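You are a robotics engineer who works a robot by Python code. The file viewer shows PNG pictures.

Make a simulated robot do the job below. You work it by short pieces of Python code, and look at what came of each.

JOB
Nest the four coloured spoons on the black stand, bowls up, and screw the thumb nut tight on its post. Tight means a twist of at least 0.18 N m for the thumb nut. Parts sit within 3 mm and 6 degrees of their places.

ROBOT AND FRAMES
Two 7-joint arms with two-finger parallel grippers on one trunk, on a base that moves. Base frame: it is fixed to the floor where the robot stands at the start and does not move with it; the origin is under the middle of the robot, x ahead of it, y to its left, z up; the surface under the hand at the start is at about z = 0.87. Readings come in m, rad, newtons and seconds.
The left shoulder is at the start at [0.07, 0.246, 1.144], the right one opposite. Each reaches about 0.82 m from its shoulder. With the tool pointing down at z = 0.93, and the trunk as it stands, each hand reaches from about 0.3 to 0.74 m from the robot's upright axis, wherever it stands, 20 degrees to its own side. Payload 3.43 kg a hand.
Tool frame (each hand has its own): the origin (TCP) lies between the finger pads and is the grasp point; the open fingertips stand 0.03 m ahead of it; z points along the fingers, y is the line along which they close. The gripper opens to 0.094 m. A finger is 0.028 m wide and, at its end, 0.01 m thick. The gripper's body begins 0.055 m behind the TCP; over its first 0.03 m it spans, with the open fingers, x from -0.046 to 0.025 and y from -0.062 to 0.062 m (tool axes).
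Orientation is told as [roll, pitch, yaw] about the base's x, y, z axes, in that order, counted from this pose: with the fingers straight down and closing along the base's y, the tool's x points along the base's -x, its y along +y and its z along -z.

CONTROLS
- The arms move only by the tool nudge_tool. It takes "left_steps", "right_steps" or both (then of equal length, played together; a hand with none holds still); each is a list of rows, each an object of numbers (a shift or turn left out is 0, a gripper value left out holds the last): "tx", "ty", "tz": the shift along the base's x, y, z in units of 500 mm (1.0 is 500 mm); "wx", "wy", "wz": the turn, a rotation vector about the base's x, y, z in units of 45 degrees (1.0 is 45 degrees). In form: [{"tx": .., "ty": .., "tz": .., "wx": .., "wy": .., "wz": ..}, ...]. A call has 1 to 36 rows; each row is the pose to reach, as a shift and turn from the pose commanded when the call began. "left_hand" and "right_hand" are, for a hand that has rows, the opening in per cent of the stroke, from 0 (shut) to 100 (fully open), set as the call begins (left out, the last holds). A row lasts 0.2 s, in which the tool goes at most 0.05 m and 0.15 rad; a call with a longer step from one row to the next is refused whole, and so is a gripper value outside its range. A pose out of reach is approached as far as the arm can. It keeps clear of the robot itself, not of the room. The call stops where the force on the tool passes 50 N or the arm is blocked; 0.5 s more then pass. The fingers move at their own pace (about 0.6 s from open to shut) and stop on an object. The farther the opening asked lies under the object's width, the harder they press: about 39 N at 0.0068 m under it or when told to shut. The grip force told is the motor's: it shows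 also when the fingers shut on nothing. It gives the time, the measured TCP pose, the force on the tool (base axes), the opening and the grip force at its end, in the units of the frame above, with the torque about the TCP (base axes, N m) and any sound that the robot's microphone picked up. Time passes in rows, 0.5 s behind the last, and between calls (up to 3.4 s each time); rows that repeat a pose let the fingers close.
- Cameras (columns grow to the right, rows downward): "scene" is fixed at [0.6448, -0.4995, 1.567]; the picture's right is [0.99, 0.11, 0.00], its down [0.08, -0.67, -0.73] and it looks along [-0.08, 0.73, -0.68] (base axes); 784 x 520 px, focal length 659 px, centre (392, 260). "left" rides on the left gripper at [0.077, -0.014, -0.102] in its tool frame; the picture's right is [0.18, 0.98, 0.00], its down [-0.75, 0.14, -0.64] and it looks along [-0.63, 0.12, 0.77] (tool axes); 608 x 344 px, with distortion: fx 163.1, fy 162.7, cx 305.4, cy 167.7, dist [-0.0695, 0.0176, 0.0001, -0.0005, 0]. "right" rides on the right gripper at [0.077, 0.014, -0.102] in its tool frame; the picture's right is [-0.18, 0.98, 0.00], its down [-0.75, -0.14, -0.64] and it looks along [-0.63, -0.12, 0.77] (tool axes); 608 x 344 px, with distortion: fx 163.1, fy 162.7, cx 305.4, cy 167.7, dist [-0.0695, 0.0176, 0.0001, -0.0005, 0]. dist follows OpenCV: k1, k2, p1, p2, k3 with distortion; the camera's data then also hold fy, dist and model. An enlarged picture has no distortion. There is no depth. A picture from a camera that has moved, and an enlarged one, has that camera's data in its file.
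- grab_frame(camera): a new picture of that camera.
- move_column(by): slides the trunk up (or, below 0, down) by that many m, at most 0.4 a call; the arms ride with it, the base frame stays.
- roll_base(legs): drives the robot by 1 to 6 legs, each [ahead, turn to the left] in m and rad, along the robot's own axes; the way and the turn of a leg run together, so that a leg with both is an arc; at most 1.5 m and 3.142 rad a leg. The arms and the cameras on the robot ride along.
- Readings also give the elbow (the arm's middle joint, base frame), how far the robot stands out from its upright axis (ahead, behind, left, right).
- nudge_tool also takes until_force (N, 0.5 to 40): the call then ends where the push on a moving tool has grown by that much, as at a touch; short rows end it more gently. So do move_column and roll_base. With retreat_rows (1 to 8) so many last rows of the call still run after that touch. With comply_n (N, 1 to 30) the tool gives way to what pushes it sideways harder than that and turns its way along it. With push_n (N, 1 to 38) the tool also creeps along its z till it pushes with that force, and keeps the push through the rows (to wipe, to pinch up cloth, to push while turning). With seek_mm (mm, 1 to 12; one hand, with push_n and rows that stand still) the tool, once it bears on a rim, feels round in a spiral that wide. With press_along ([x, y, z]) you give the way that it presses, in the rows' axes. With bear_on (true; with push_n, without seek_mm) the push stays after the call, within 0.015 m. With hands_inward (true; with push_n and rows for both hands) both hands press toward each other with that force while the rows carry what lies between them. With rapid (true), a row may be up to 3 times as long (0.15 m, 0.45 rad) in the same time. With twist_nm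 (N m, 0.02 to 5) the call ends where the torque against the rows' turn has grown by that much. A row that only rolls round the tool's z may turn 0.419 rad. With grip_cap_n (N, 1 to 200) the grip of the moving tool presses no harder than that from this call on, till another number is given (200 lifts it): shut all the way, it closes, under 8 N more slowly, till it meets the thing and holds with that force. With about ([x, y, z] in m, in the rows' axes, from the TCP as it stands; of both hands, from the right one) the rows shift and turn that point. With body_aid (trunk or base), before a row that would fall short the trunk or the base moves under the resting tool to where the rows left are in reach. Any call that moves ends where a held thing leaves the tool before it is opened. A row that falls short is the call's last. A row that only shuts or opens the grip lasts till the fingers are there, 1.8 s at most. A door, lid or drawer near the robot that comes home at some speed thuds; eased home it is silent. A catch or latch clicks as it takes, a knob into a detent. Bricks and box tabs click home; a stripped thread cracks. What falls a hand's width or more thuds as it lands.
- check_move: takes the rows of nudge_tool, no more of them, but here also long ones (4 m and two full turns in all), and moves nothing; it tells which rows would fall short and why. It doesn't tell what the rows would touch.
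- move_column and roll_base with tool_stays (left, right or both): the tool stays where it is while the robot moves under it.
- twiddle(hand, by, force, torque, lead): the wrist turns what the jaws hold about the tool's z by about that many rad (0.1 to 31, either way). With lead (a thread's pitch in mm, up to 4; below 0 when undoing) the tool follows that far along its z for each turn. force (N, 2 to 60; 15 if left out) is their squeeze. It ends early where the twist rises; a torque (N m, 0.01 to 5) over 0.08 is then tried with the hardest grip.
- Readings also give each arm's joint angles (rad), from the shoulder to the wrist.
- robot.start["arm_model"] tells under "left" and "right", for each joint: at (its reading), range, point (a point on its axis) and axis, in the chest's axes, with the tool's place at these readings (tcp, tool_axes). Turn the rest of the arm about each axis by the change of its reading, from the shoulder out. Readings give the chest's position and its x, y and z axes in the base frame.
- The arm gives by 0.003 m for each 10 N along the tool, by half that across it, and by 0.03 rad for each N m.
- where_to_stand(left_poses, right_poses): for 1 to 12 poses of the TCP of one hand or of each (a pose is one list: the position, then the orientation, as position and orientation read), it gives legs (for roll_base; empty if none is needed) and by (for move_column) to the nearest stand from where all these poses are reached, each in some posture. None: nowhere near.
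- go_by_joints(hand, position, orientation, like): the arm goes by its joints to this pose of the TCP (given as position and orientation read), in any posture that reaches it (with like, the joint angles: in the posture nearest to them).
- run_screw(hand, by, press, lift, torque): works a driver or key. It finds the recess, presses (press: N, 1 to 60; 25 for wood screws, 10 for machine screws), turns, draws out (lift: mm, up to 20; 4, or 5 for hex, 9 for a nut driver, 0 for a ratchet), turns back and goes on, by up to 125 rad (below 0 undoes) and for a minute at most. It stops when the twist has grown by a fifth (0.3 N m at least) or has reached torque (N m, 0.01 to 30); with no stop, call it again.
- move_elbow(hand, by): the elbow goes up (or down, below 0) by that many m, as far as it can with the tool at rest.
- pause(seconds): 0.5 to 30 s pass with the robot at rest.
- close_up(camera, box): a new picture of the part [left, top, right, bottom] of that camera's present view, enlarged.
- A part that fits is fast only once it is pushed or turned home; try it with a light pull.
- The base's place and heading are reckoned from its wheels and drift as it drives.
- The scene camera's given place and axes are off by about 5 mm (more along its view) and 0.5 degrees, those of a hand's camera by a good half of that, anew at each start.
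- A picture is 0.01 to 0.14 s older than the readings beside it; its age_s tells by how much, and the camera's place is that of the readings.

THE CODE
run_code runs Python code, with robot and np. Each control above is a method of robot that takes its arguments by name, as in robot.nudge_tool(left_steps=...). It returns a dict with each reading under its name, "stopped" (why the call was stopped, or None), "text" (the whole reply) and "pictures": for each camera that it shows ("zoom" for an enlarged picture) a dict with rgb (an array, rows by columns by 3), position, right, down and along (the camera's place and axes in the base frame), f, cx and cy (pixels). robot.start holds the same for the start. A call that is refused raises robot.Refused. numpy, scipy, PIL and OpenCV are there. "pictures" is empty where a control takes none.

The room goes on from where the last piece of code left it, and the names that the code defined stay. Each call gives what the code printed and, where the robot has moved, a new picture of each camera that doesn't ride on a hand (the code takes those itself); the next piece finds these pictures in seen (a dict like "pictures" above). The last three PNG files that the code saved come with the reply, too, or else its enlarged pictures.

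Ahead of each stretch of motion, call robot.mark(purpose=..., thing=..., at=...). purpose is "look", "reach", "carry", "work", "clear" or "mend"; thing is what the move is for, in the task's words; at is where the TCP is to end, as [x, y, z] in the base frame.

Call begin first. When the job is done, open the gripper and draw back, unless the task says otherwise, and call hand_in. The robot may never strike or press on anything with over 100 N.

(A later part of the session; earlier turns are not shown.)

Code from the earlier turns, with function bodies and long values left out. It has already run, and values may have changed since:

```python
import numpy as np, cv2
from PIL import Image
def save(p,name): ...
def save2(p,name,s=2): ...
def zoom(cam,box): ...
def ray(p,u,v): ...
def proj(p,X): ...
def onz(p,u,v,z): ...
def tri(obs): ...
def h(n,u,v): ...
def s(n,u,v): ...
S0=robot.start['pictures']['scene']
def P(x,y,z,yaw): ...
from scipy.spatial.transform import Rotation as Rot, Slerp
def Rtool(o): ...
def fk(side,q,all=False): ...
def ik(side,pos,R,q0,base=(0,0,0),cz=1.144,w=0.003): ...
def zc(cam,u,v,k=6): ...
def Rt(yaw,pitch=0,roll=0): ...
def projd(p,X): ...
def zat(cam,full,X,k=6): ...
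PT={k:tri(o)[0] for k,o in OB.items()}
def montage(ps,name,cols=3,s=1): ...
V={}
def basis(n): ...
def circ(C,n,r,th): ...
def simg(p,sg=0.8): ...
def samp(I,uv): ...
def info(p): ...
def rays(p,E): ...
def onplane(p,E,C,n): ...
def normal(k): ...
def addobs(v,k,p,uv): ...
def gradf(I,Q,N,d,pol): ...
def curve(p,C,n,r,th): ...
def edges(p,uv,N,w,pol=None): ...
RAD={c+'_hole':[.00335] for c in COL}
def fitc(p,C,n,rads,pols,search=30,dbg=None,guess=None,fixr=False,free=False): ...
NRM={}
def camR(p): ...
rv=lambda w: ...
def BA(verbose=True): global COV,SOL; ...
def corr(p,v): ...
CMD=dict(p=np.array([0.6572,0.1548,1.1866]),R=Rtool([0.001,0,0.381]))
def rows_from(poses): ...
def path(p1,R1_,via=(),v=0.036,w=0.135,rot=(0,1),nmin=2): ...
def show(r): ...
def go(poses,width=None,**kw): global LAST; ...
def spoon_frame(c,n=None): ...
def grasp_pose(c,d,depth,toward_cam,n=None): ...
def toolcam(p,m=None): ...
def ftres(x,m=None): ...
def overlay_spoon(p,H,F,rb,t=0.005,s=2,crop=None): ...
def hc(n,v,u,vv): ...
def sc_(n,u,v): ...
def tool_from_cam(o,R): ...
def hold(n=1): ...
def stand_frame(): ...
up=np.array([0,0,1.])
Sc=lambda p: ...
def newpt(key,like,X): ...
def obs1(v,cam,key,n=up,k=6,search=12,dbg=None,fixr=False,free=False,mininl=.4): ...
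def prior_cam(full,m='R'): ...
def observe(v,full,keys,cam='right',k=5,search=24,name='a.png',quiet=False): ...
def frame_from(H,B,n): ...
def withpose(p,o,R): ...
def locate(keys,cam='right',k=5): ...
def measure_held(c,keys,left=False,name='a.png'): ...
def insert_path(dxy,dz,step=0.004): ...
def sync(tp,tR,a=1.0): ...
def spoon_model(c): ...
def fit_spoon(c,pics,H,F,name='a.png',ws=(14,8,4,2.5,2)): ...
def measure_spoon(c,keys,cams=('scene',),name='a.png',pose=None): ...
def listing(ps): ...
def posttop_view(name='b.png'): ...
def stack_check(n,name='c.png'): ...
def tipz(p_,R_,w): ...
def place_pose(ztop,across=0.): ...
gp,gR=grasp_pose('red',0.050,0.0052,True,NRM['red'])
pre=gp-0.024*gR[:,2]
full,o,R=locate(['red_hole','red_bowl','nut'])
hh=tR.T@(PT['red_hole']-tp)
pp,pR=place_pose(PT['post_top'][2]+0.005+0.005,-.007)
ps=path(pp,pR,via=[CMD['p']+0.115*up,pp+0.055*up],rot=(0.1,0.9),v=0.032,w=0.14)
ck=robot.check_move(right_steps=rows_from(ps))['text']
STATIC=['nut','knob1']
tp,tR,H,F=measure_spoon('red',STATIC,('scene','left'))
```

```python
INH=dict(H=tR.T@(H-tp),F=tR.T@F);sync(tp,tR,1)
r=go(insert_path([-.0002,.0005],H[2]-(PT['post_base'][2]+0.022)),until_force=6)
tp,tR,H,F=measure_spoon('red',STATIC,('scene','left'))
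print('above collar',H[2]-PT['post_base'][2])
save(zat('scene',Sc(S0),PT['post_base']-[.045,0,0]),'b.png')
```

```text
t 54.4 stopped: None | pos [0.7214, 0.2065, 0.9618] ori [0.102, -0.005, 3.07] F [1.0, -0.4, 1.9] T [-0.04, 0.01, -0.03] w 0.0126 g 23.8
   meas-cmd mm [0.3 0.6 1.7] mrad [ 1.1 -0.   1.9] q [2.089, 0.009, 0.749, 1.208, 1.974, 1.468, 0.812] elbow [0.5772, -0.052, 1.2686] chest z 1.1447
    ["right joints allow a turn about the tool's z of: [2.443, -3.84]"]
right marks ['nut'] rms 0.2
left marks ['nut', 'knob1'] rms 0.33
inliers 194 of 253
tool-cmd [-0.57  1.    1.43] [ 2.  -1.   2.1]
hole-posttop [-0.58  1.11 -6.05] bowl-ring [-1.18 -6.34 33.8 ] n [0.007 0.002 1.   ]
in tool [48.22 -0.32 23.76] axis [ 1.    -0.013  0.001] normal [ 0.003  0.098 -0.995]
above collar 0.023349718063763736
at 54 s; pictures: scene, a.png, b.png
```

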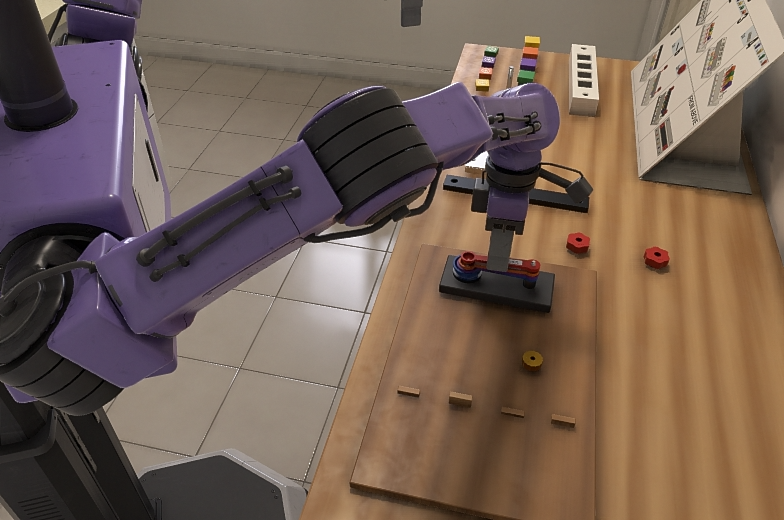

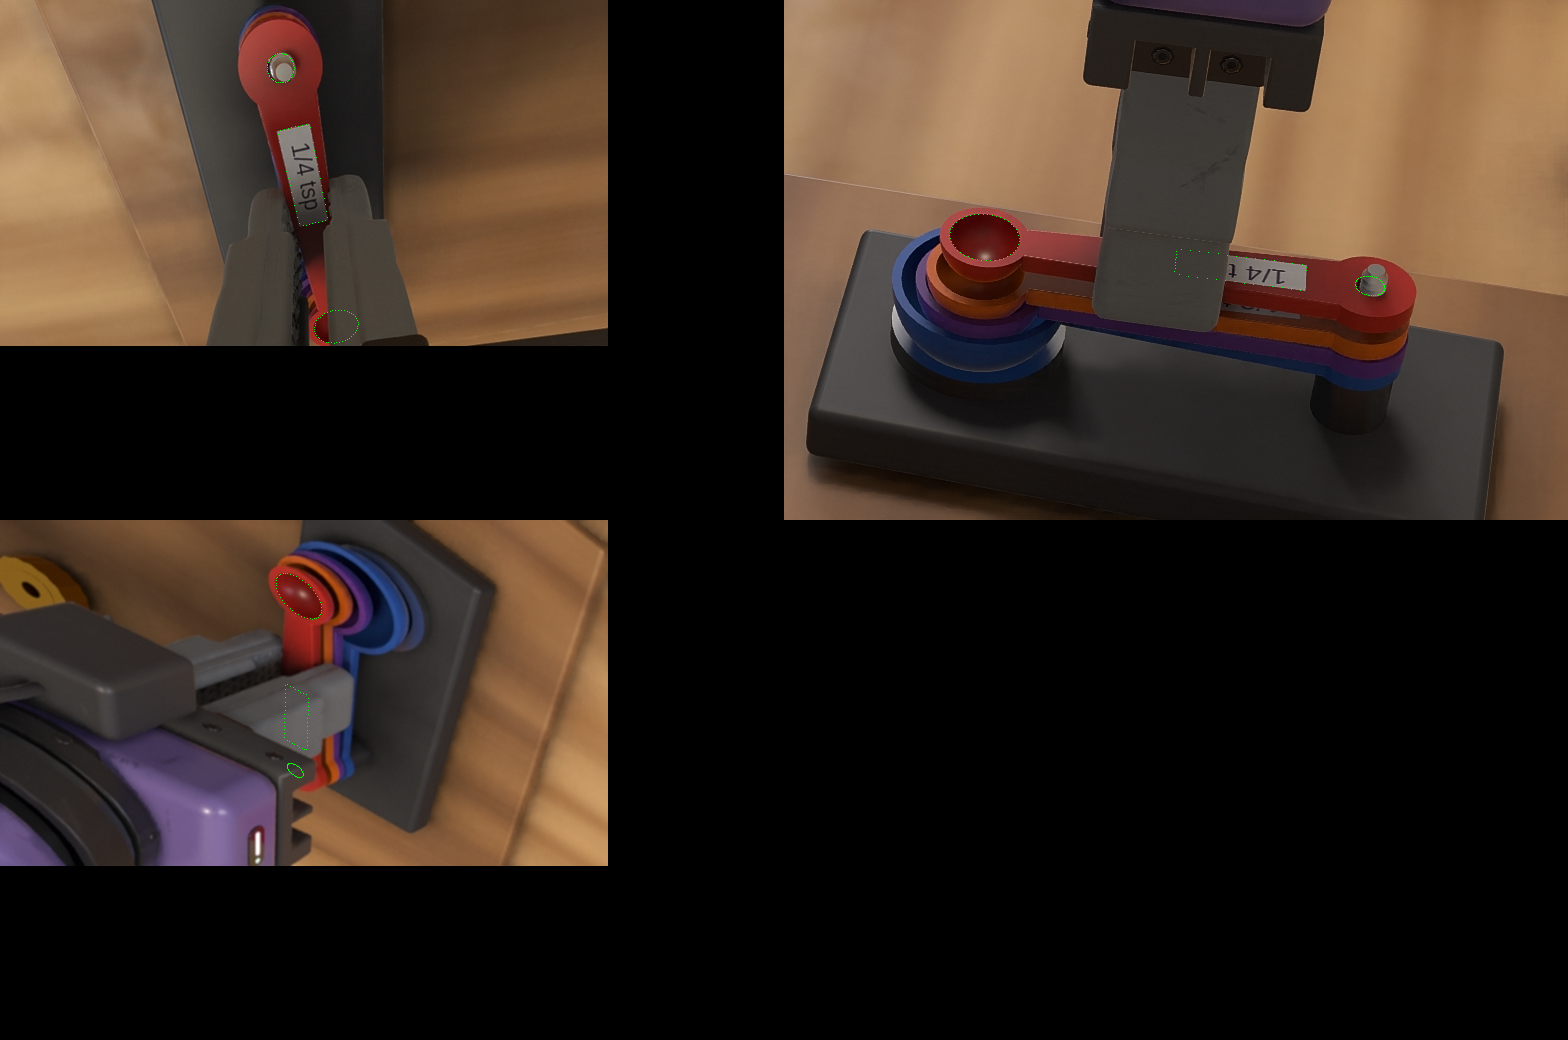

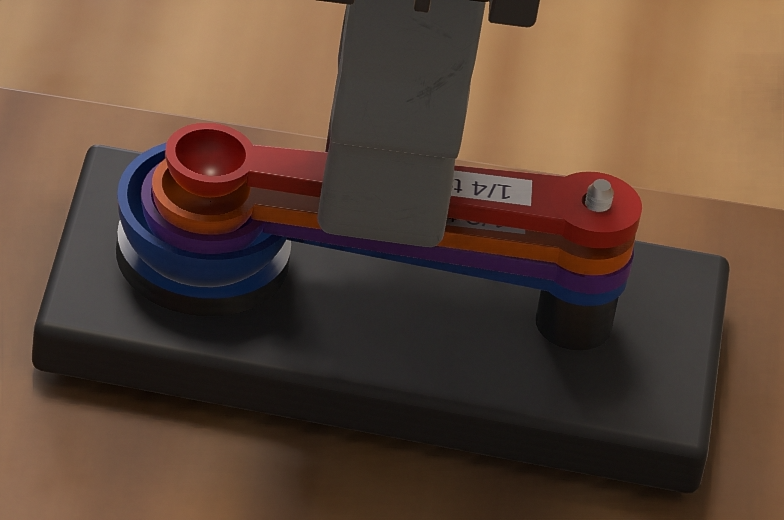

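```python
sync(tp,tR,.5)
robot.mark(purpose='clear',thing='red spoon',at=CMD['p'].tolist())
r=go(hold(1),width=0.032)
tp,tR,H,F=measure_spoon('red',STATIC,('scene','left'),pose=(H-.0033*up,F))
print('above collar',H[2]-PT['post_base'][2])
save(zat('scene',Sc(S0),PT['post_base']-[.045,0,0]),'b.png')
```

```text
t 55.0 stopped: None | pos [0.7218, 0.2063, 0.9623] ori [0.1, -0.003, 3.062] F [1.5, -0.2, 4.2] T [0.05, 0.03, -0.02] w 0.0323 g 0.0
   meas-cmd mm [ 1.  -0.1  1.5] mrad [ 2.  -1.7 -7.2] q [2.089, 0.01, 0.749, 1.208, 1.974, 1.466, 0.822] elbow [0.5772, -0.052, 1.2686] chest z 1.1447
    ['right_mean force: [0.89, -0.25, 3.09]', "right joints allow a turn about the tool's z of: [2.443, -3.84]"]
right marks ['nut'] rms 0.75
left marks ['nut', 'knob1'] rms 0.37
inliers 71 of 126
tool-cmd [-0.11 -0.24  1.04] [ 5.4 -4.5 -8.7]
hole-posttop [-0.73  0.09 -9.11] bowl-ring [-0.89 -3.64 25.08] n [-0.046  0.1    0.994]
in tool [47.86 -0.72 27.27] axis [ 0.998  0.025 -0.055] normal [-0.055  0.    -0.999]
above collar 0.020296429694427687
at 55 s; pictures: scene, a.png, b.png
```

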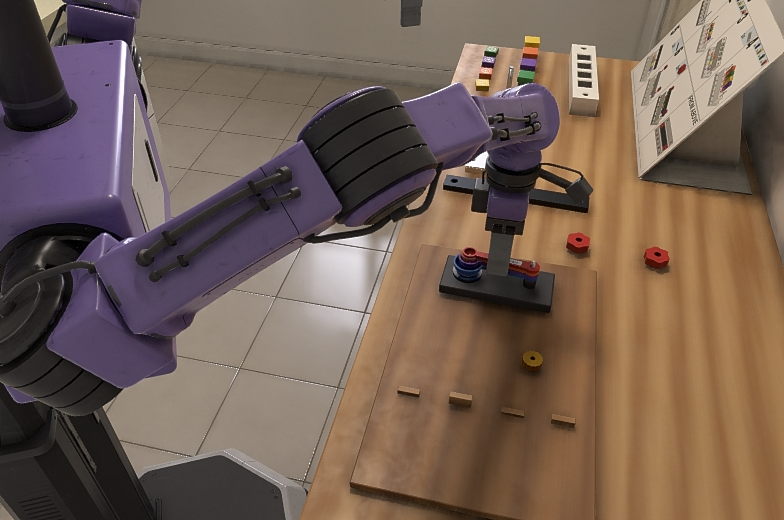

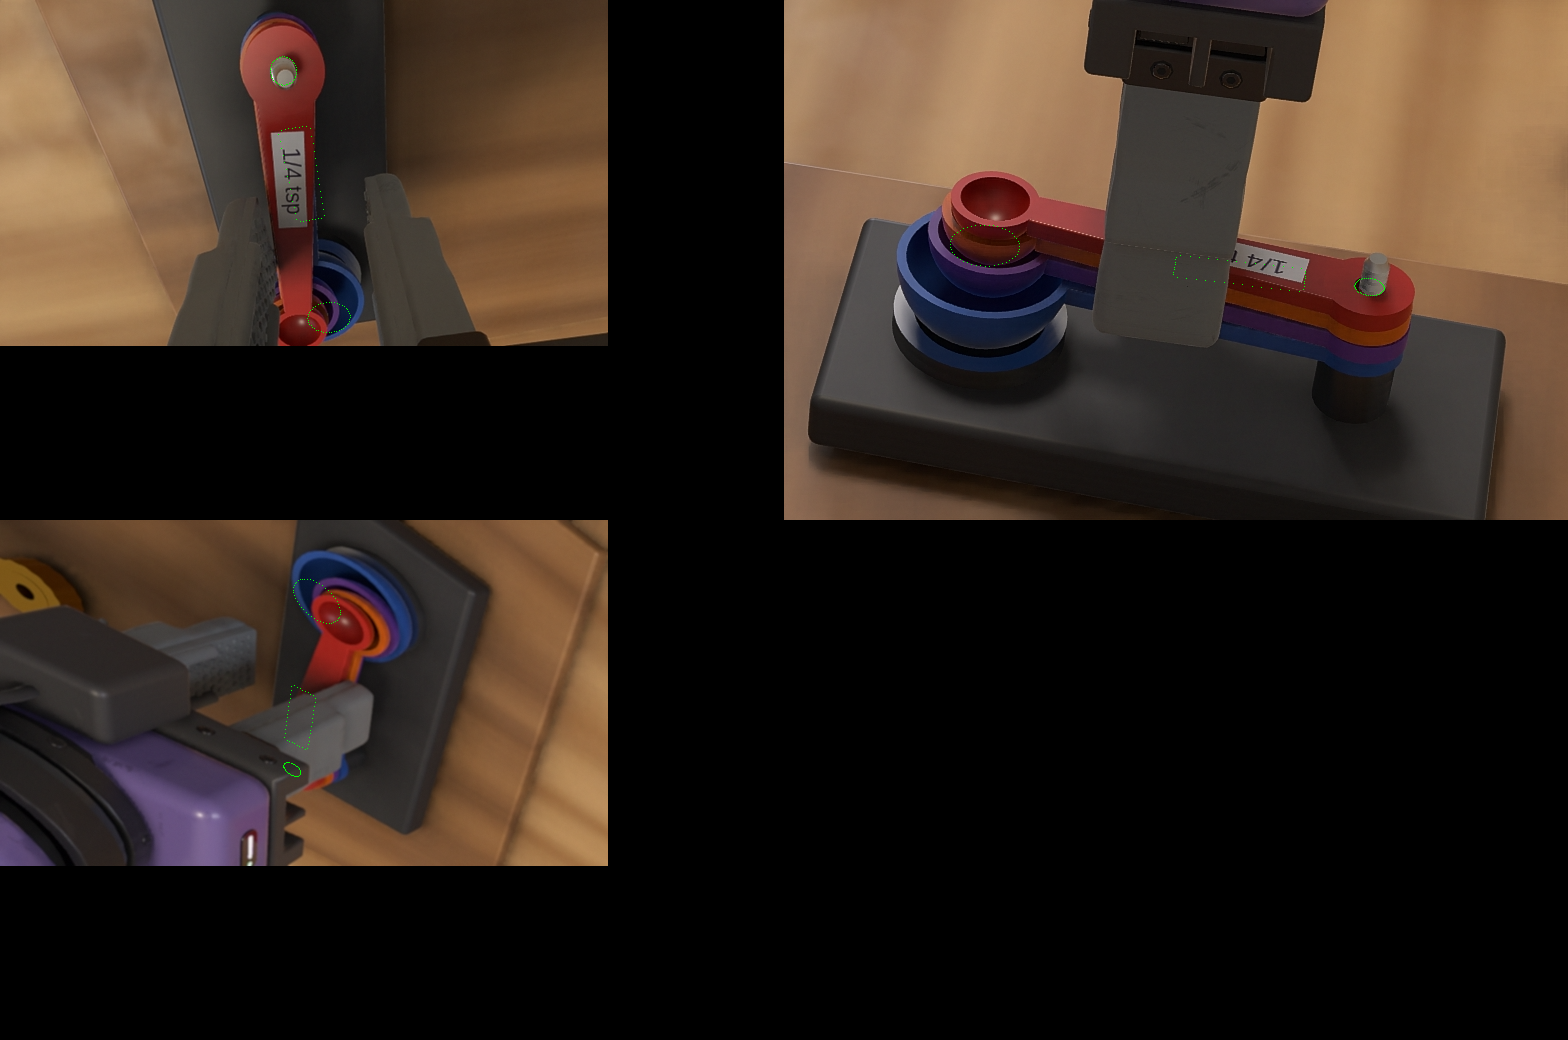

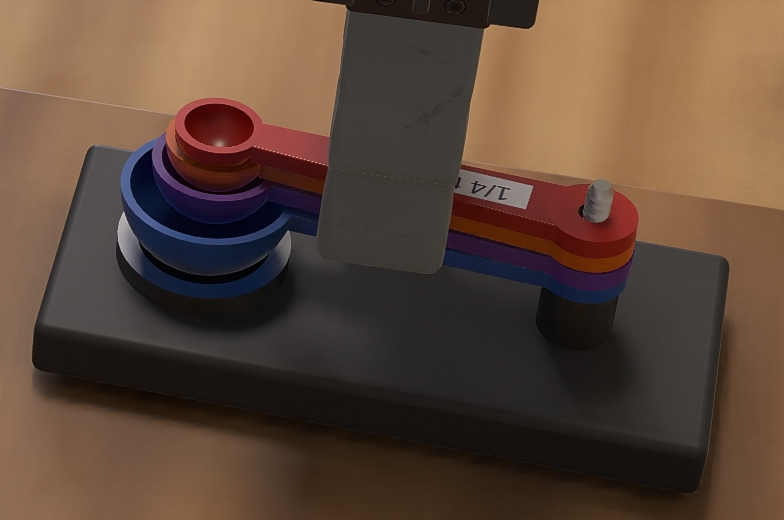

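```python
SF=stand_frame();sqR=SF@np.diag([1.,-1,-1]);sqp=np.r_[(PT['post_base']-.049*SF[:,0])[:2],0.9165+.03]
robot.mark(purpose='mend',thing='four nested spoons',at=sqp.tolist())
tip0=CMD['p']+.03*CMD['R'][:,2];tip1=sqp+.03*sqR[:,2];wv=Rot.from_matrix(sqR@CMD['R'].T).as_rotvec()
ps=[]
for a,z in((0.05,tip0[2]+.003),(.5,tip0[2]+.003),(.95,tip0[2]),(1,tip0[2]-.006),(1,tip1[2]+.002),(1,tip1[2])):
    R_=rv(wv*a)@CMD['R'];t=tip0+a*(tip1-tip0);t[2]=z;ps.append((t-.03*R_[:,2],R_))
r=go(ps)
RAD['post_top']=[.0019]
full,o,R=locate(['nut','knob1','post_top']);tp,tR=tool_from_cam(o,R)
print('tip in stand frame',(tp+.03*tR[:,2]-PT['post_base'])@SF*1e3,Rot.from_matrix(tR@sqR.T).as_rotvec()*1e3)
save2(zc('right',303,125,3),'a.png');save(zat('scene',Sc(S0),PT['post_base']-[.045,0,0]),'b.png')
```

```text
t 56.6 stopped: None | pos [0.7202, 0.2076, 0.9471] ori [0.0, 0.0, 3.001] F [0.6, 0.2, -0.3] T [-0.04, 0.0, -0.02] w 0.0325 g 0.0
   meas-cmd mm [-0.2  0.4  0.6] mrad [-0.  -0.   1.3] q [2.082, 0.084, 0.773, 1.302, 1.981, 1.309, 0.967] elbow [0.5873, -0.0757, 1.2656] chest z 1.1447
    ["right joints allow a turn about the tool's z of: [2.269, -4.014]"]
right marks ['nut', 'knob1', 'post_top'] rms 0.92
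tip in stand frame [-48.99087055  -0.65676886   3.3594825 ] [-0.7290504   0.67954514  0.98383717]
at 57 s; pictures: scene, a.png, b.png
```

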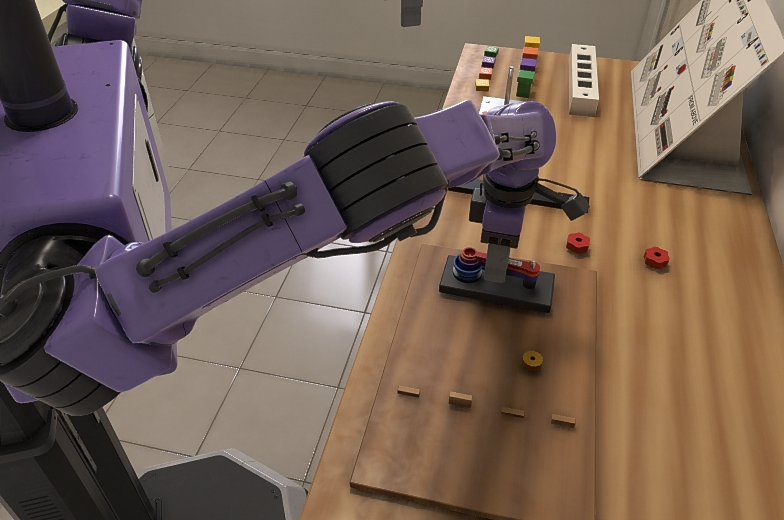

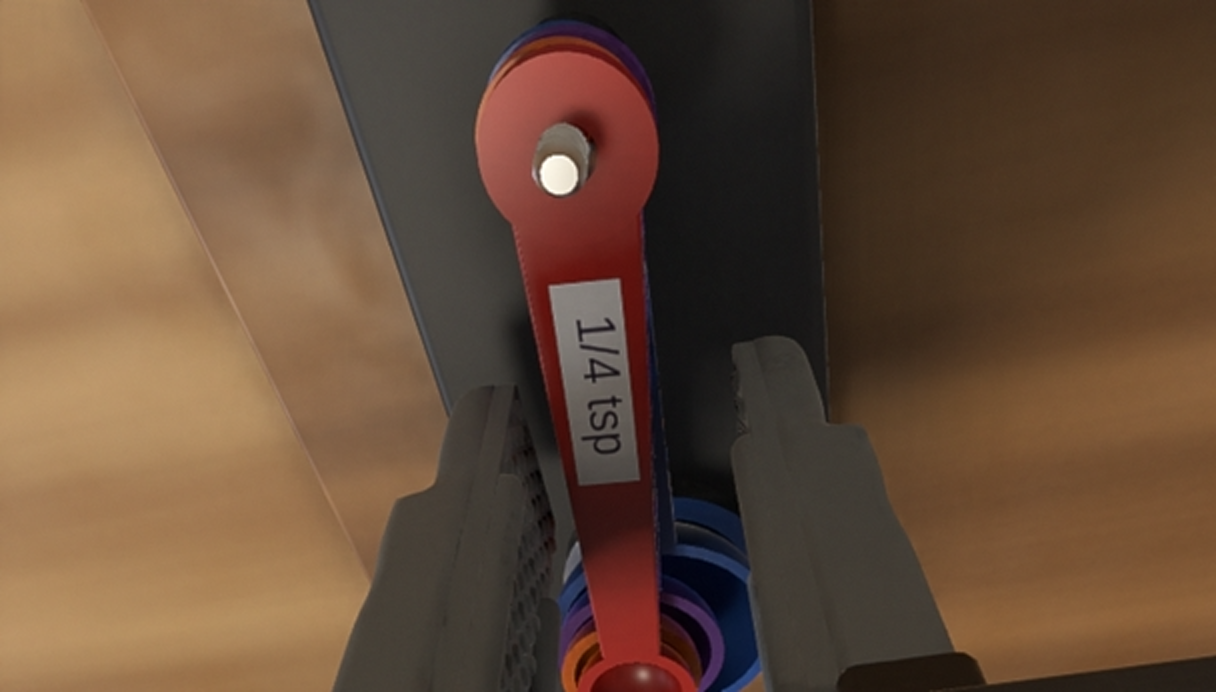

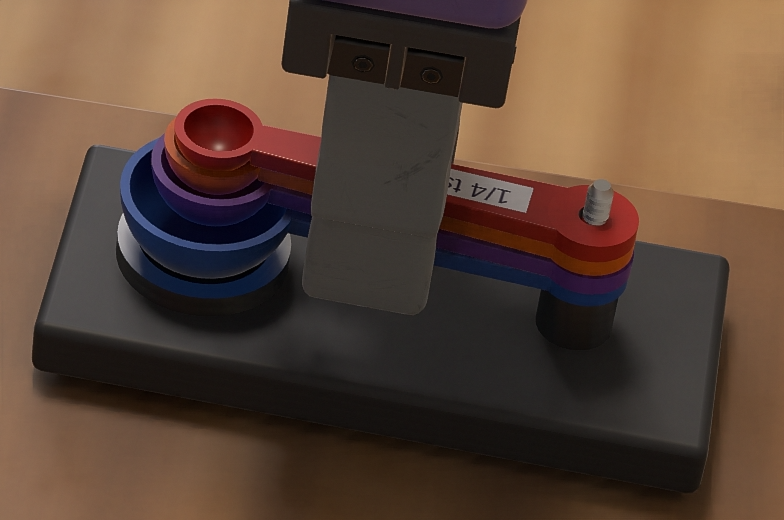

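```python
sync(tp,tR,1)
r=go([(CMD['p']+.0004*SF[:,1]-.0005*up,CMD['R'].copy())]*5,width=0.0,grip_cap_n=6)
off=stack_check(4)
save2(zc('right',303,125,3),'a.png');save(zat('scene',Sc(S0),PT['post_base']-[.045,0,0]),'b.png')
```

```text
t 59.2 stopped: None | pos [0.7218, 0.2072, 0.9466] ori [0.002, 0.0, 2.992] F [-0.2, -0.3, 2.0] T [-0.02, -0.02, -0.02] w 0.0131 g 7.7
   meas-cmd mm [ 1.4  0.3 -0.5] mrad [-1.3 -0.4 -8.7] q [2.075, 0.079, 0.773, 1.293, 1.981, 1.311, 0.974] elbow [0.5881, -0.0715, 1.2673] chest z 1.1447
    ['right_mean force: [-0.11, -0.03, 0.36]', "right joints allow a turn about the tool's z of: [2.269, -4.014]"]
blue bowl off (along, across) mm [0.01 1.45] 0.47
purple bowl off (along, across) mm [0.31 2.28] 0.44
orange bowl off (along, across) mm [0.11 2.06] 0.44
red bowl off (along, across) mm [0.07 2.28] 0.85
at 59 s; pictures: scene, c.png, a.png, b.png
```

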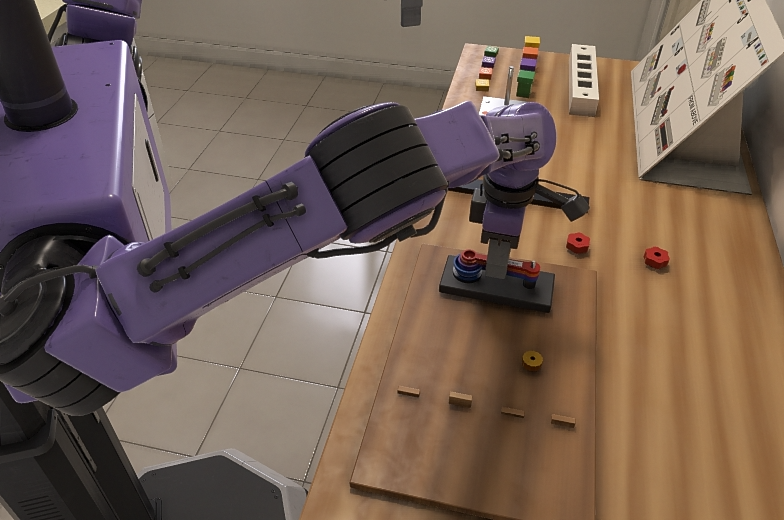

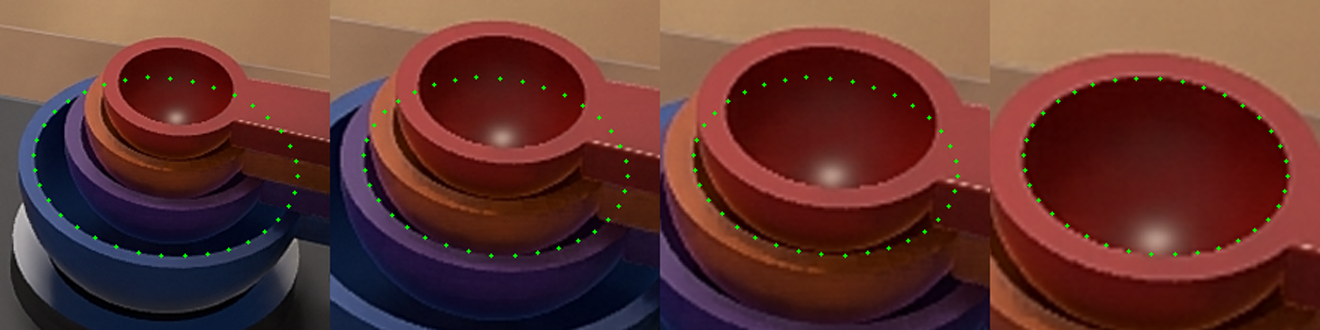

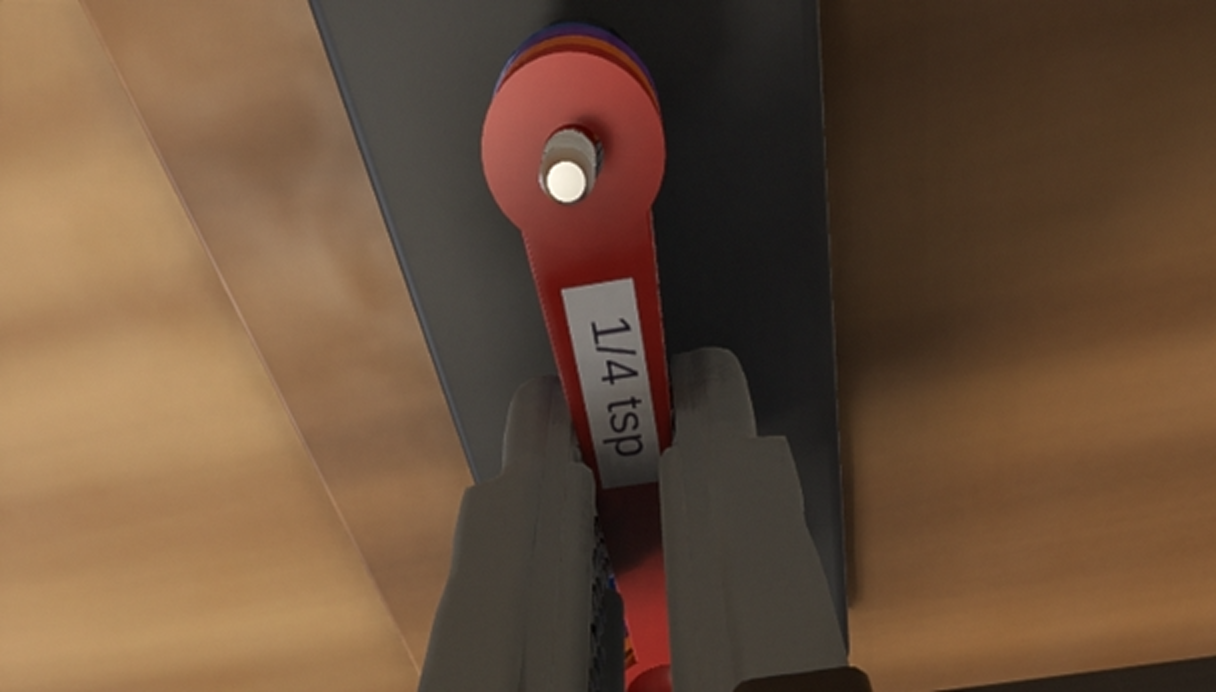

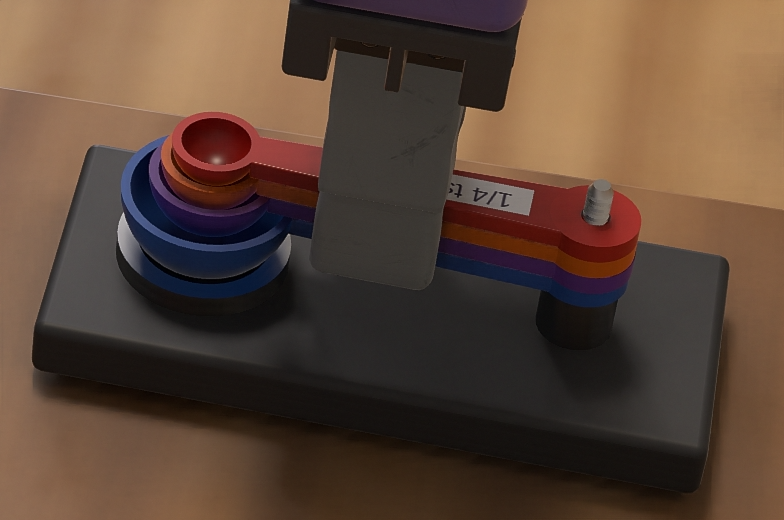

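```python
def about_post(a):
    Rz=rv([0,0,a]);return (PT['post_base']+Rz@(CMD['p']-PT['post_base']),Rz@CMD['R'])
r=go([about_post(.014),about_post(.028)])
off=stack_check(4)
save(zat('scene',Sc(S0),PT['post_base']-[.045,0,0]),'b.png')
```

```text
t 60.0 stopped: None | pos [0.7206, 0.2068, 0.9455] ori [-0.001, 0.001, 3.021] F [1.0, 1.1, 2.2] T [0.03, -0.05, -0.01] w 0.0131 g 7.8
   meas-cmd mm [ 0.4  1.2 -1.6] mrad [ 1.6 -1.8 -7.7] q [2.079, 0.087, 0.775, 1.307, 1.976, 1.306, 0.953] elbow [0.5863, -0.0737, 1.268] chest z 1.1447
    ["right joints allow a turn about the tool's z of: [2.443, -3.84]"]
blue bowl off (along, across) mm [-0.47 -1.09] 0.46
purple bowl off (along, across) mm [1.29 6.51] 0.28
orange bowl off (along, across) mm [-0.44 -0.69] 0.46
red bowl off (along, across) mm [-0.5  -0.51] 0.86
at 60 s; pictures: scene, c.png, b.png
```

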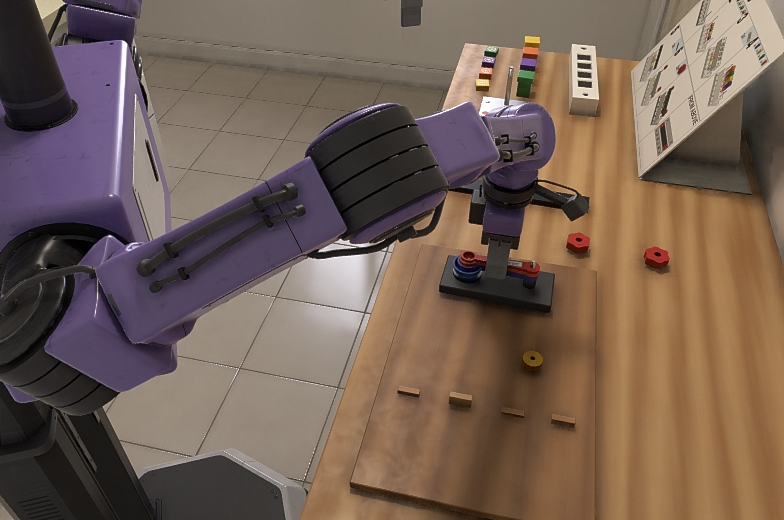

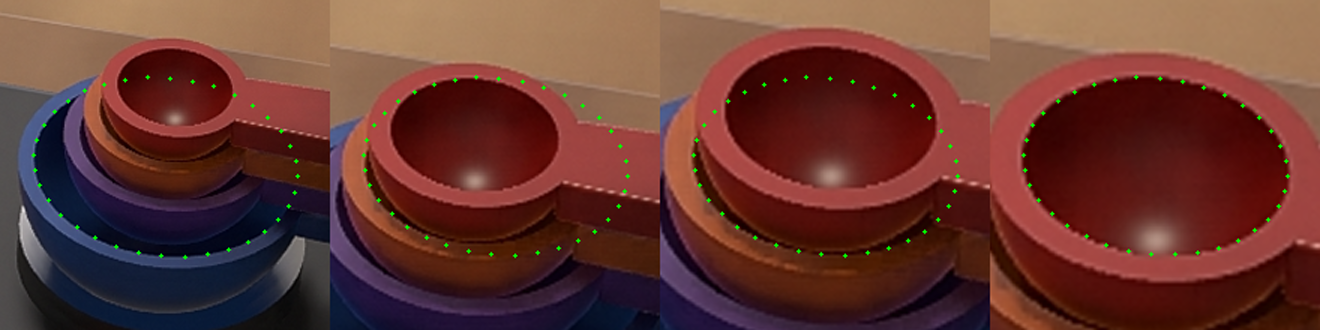

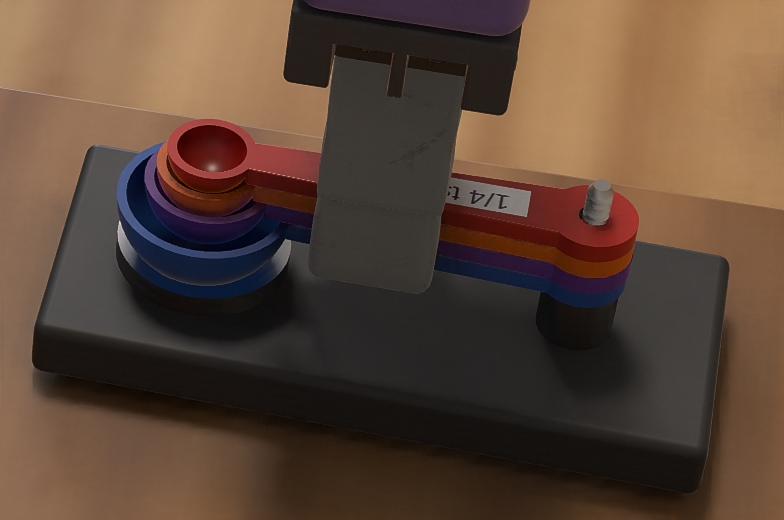

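```python
robot.mark(purpose='clear',thing='four nested spoons',at=CMD['p'].tolist())
r=go(hold(1),width=0.044)
R7=robot.grab_frame(camera='right')['pictures']['right'];L7=robot.grab_frame(camera='left')['pictures']['left']
newpt('rb','red_bowl',np.r_[PT['ring'][:2],PT['post_base'][2]+.02]);PT['knob2']=onplane(Sc(V['S']['knob2']),proj(Sc(V['S']['knob2']),PT['knob2']),PT['knob1'],up)[0]
observe('R7',R7,['nut','knob1','post_top','rb'],search=12);observe('L7',L7,['nut','knob1','rb'],cam='left',k=6,name='c.png')
obs1('S','scene','rb');BA(False)
for k in ('rb','ring','post_top','post_base','nut'):print(k,np.round(PT[k]*1e3,2))
tp,tR=tool_from_cam(*SOL['cams']['R7']);print((tp-CMD['p'])*1e3,Rot.from_matrix(tR@CMD['R'].T).as_rotvec()*1e3)
p=Sc(V['S']['nut']);im=cv2.resize(p['rgb'],None,fx=3,fy=3,interpolation=cv2.INTER_CUBIC)
for z,r_,col in((0,.0135,(0,255,0)),(-.0105,.0135,(0,255,255)),(-.0154,.0085,(255,0,0))):
    for e in proj(p,circ(PT['nut']+z*up,up,r_,np.linspace(0,6.28,40))): cv2.circle(im,(int(round(e[0]*3+1)),int(round(e[1]*3+1))),1,col,-1)
Image.fromarray(im[500:1150,800:1500]).save('c.png')
save(zat('scene',Sc(S0),PT['post_base']-[.045,0,0]),'b.png')
```

```text
t 60.6 stopped: None | pos [0.7194, 0.2059, 0.9448] ori [0.001, 0.001, 3.021] F [-0.4, -0.3, 0.2] T [-0.01, 0.01, -0.04] w 0.0442 g 0.1
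   meas-cmd mm [-0.8  0.3 -2.3] mrad [-0.4 -1.5 -7.7] q [2.079, 0.087, 0.775, 1.309, 1.974, 1.304, 0.955] elbow [0.587, -0.073, 1.2659] chest z 1.1446
    ['right_mean force: [0.92, 0.27, 0.73]', "right joints allow a turn about the tool's z of: [2.443, -3.84]"]
R7 nut [-1.1 -0.3  0. ] [0. 0. 1.] [3.33] 0.99
R7 knob1 [-1.1  0.9  0. ] [0. 0. 1.] [5.34] 0.99
R7 post_top [-1.5  0.5  0. ] [0. 0. 1.] [2.05] 1.0
R7 rb [-2.3 -0.   0. ] [0. 0. 1.] [8.32] 0.75
L7 nut [-14.1   9.3   0. ] [0. 0. 1.] [2.61] 0.35
L7 knob1 [-0.2  0.9  0. ] [0. 0. 1.] [4.91] 1.0
L7 rb [-0.7  0.7  0. ] [0. 0. 1.] [8.24] 1.0
S rb [-0.6 -0.6  0. ] [0. 0. 1.] [8.27] 0.93
rms 0.31 []
rb [678.8  212.59 934.43]
ring [679.39 212.99 904.75]
post_top [768.62 200.33 944.03]
post_base [768.6  200.31 914.59]
nut [768.96  67.15 896.11]
[-0.8439048   0.27314808 -1.76636436] [-0.67205862 -2.25523535 -7.9030074 ]
at 61 s; pictures: scene, a.png, c.png, b.png
```

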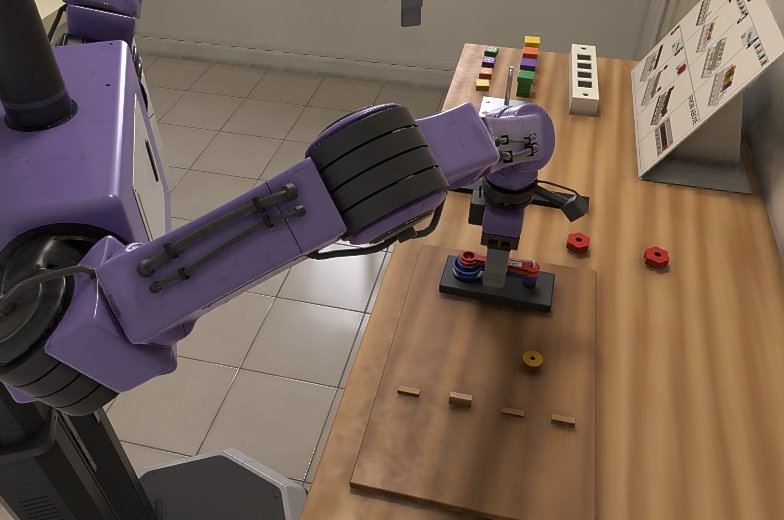

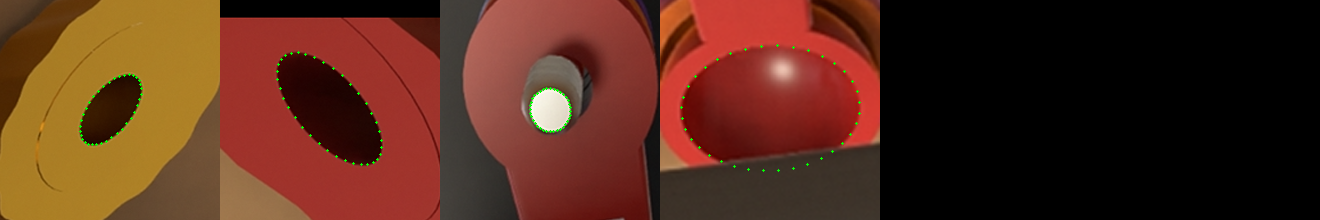

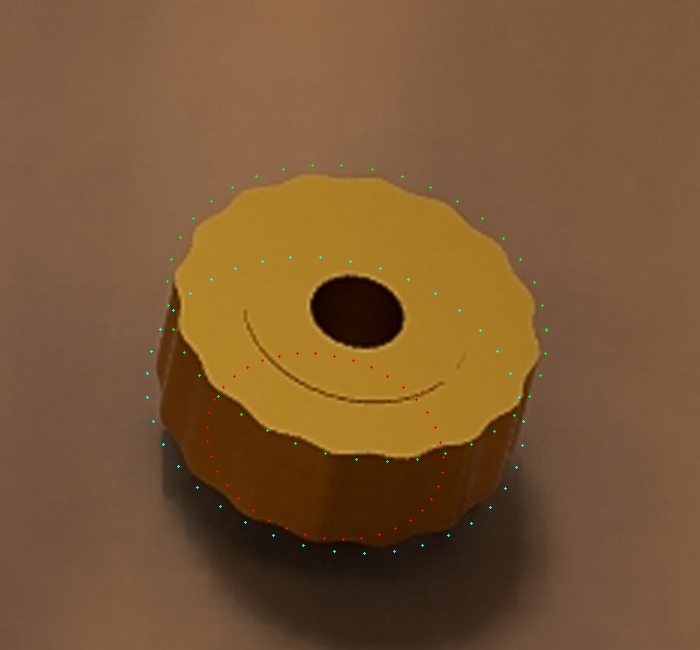

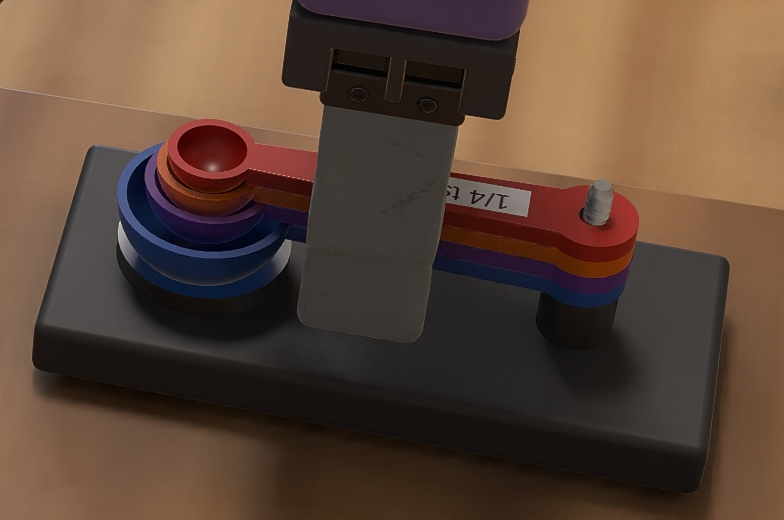

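```python
sync(tp,tR,.6)
nR=Rt(-92);npos=PT['nut']+(0.03-0.0085)*up
ps=path(npos,nR,via=[CMD['p']+0.07*up,CMD['p']+0.075*up,npos+0.10*up,npos+0.05*up],rot=(0.12,0.88),v=0.032,w=0.142)
for p_,R_ in ps: print(np.round(p_,3))
ck=robot.check_move(right_steps=rows_from(ps))['text'];print(ck);assert 'every row' in ck
robot.mark(purpose='reach',thing='thumb nut',at=npos.tolist())
r=go(ps)
full,o,R=locate(['nut','rb','post_top']);tp,tR=tool_from_cam(o,R)
print((tp-CMD['p'])*1e3,Rot.from_matrix(tR@CMD['R'].T).as_rotvec()*1e3,'nut in tool',tR.T@(PT['nut']-tp)*1e3)
save2(zc('right',305,130,3),'a.png');save(zat('scene',Sc(S0),PT['nut']),'b.png')
```

```text
[0.72  0.206 0.96 ]
[0.721 0.202 0.985]
[0.725 0.191 1.001]
[0.729 0.18  1.005]
[0.733 0.169 1.008]
[0.736 0.159 1.008]
[0.74  0.148 1.007]
[0.744 0.137 1.005]
[0.748 0.126 1.003]
[0.752 0.115 0.999]
[0.756 0.104 0.993]
[0.76  0.094 0.986]
[0.763 0.083 0.976]
[0.767 0.072 0.956]
[0.769 0.067 0.931]
[0.769 0.067 0.918]
every row is in reach
t 65.3 stopped: None | pos [0.7682, 0.0676, 0.9212] ori [-0.003, -0.002, -1.606] F [-0.3, 0.6, -0.1] T [0.01, -0.02, 0.0] w 0.0442 g 0.0
   meas-cmd mm [-0.8  0.5  3.6] mrad [-1.9  3.1 -0.3] q [2.093, 0.49, 0.728, 1.545, 1.763, 1.264, -0.792] elbow [0.6108, -0.1906, 1.2556] chest z 1.1447
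    ["right joints allow a turn about the tool's z of: [4.189, -2.094]"]
right marks [] rms 0.0
[-1.99052008  1.17506864  3.68202918] [-2.47925836  0.22655689 -1.55326198] nut in tool [-1.03913019  2.03550491 25.18440943]
at 65 s; pictures: scene, a.png, b.png
```

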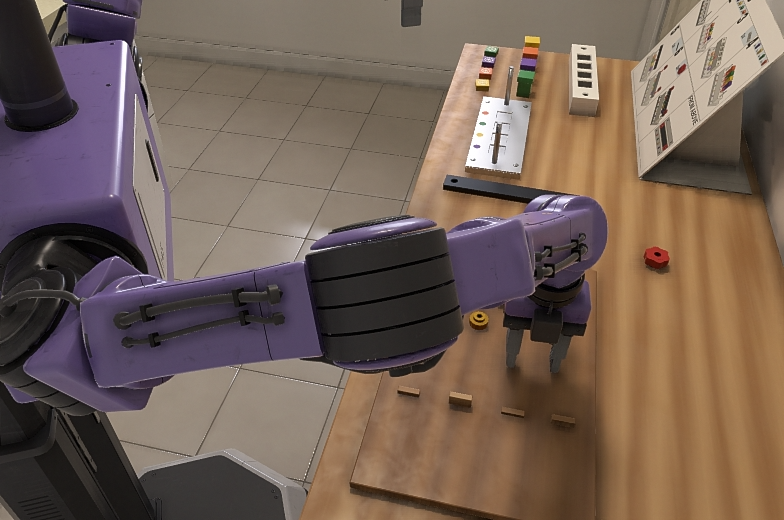

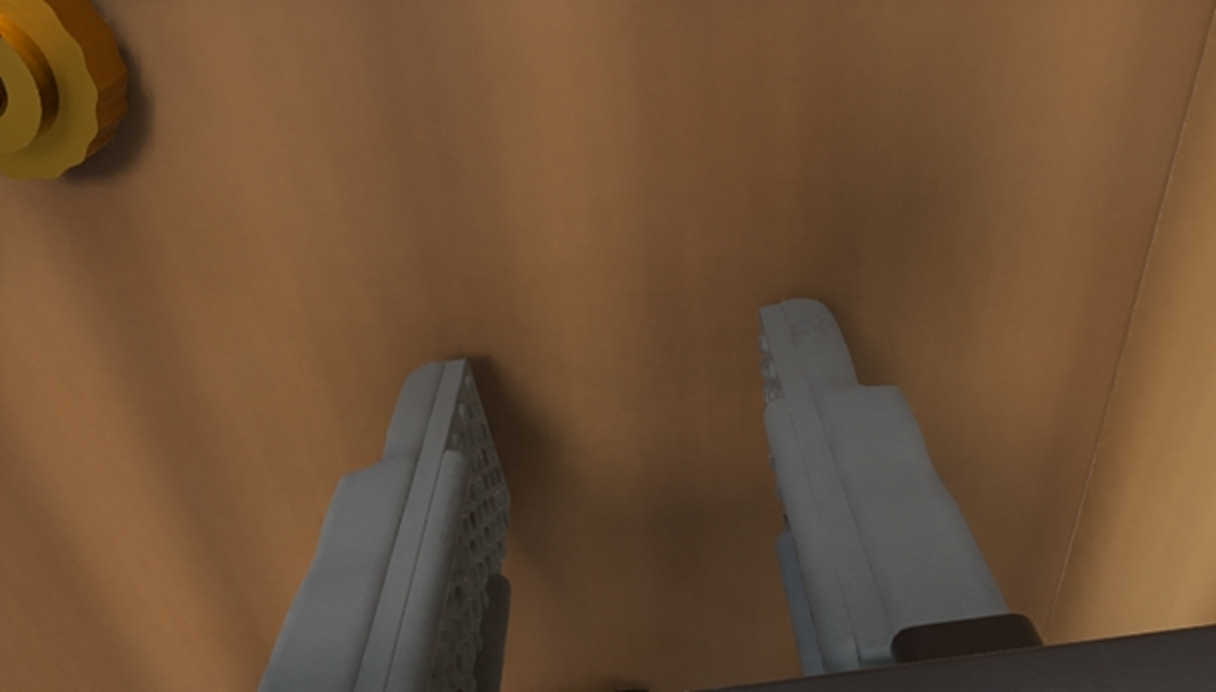

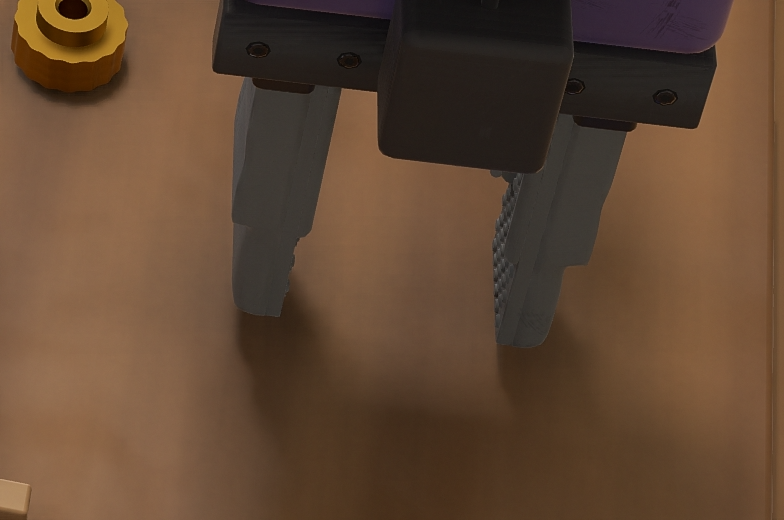

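```python
print(r['text'])
R8=robot.grab_frame(camera='right')['pictures']['right'];L8=robot.grab_frame(camera='left')['pictures']['left']
X=onz(Sc(S0),479,317,0.896);print(X)
save2(R8,'a.png');save(zat('scene',Sc(S0),X),'b.png')
fl,ol,Rl=locate(['knob1','rb','post_top'],'left',6)
montage([zat('left',withpose(fl,ol,Rl),X),zat('left',withpose(fl,ol,Rl),PT['post_base']-[.045,0,-.01],5),zat('right',withpose(R8,*prior_cam(R8)),X,5)],'c.png',cols=2,s=1.4)
```

```text
clock: 65.3
left_position: [0.5489, 0.4917, 1.1976]
left_orientation: [-0.001, -0.001, 0.383]
left_contact_force: [-0.3, -0.2, 0.7]
left_torque: [-0.02, -0.01, 0.01]
left_width: 0.094
left_gripper_force: 0.1
left_joint angles: [2.813, 0.452, 0.353, 1.471, 0.042, -1.806, 0.834]
left_elbow: [0.2176, 0.4373, 1.3864]
right_position: [0.7682, 0.0676, 0.9212]
right_orientation: [-0.003, -0.002, -1.606]
right_contact_force: [-0.3, 0.6, -0.1]
right_torque: [0.01, -0.02, 0.0]
right_width: 0.0442
right_gripper_force: 0.0
right_joint angles: [2.093, 0.49, 0.728, 1.545, 1.763, 1.264, -0.792]
right_elbow: [0.6108, -0.1906, 1.2556]
right joints allow a turn about the tool's z of: [4.189, -2.094]
trunk travel left (down, up): [-0.724, 0.116]
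robot x, y, heading: [0.1878, 0.0346, 0.38]
stands out: [0.623, 0.272, 0.436, 0.445]
chest position: [0.1839, 0.035, 1.1447]
chest axes: [[0.9275, 0.3738, 0.0], [-0.3738, 0.9275, 0.0], [0.0, 0.0, 1.0]]
[0.69857363 0.13103159 0.896     ]
left marks ['knob1', 'rb'] rms 0.23
at 65 s; pictures: a.png, b.png, c.png
```

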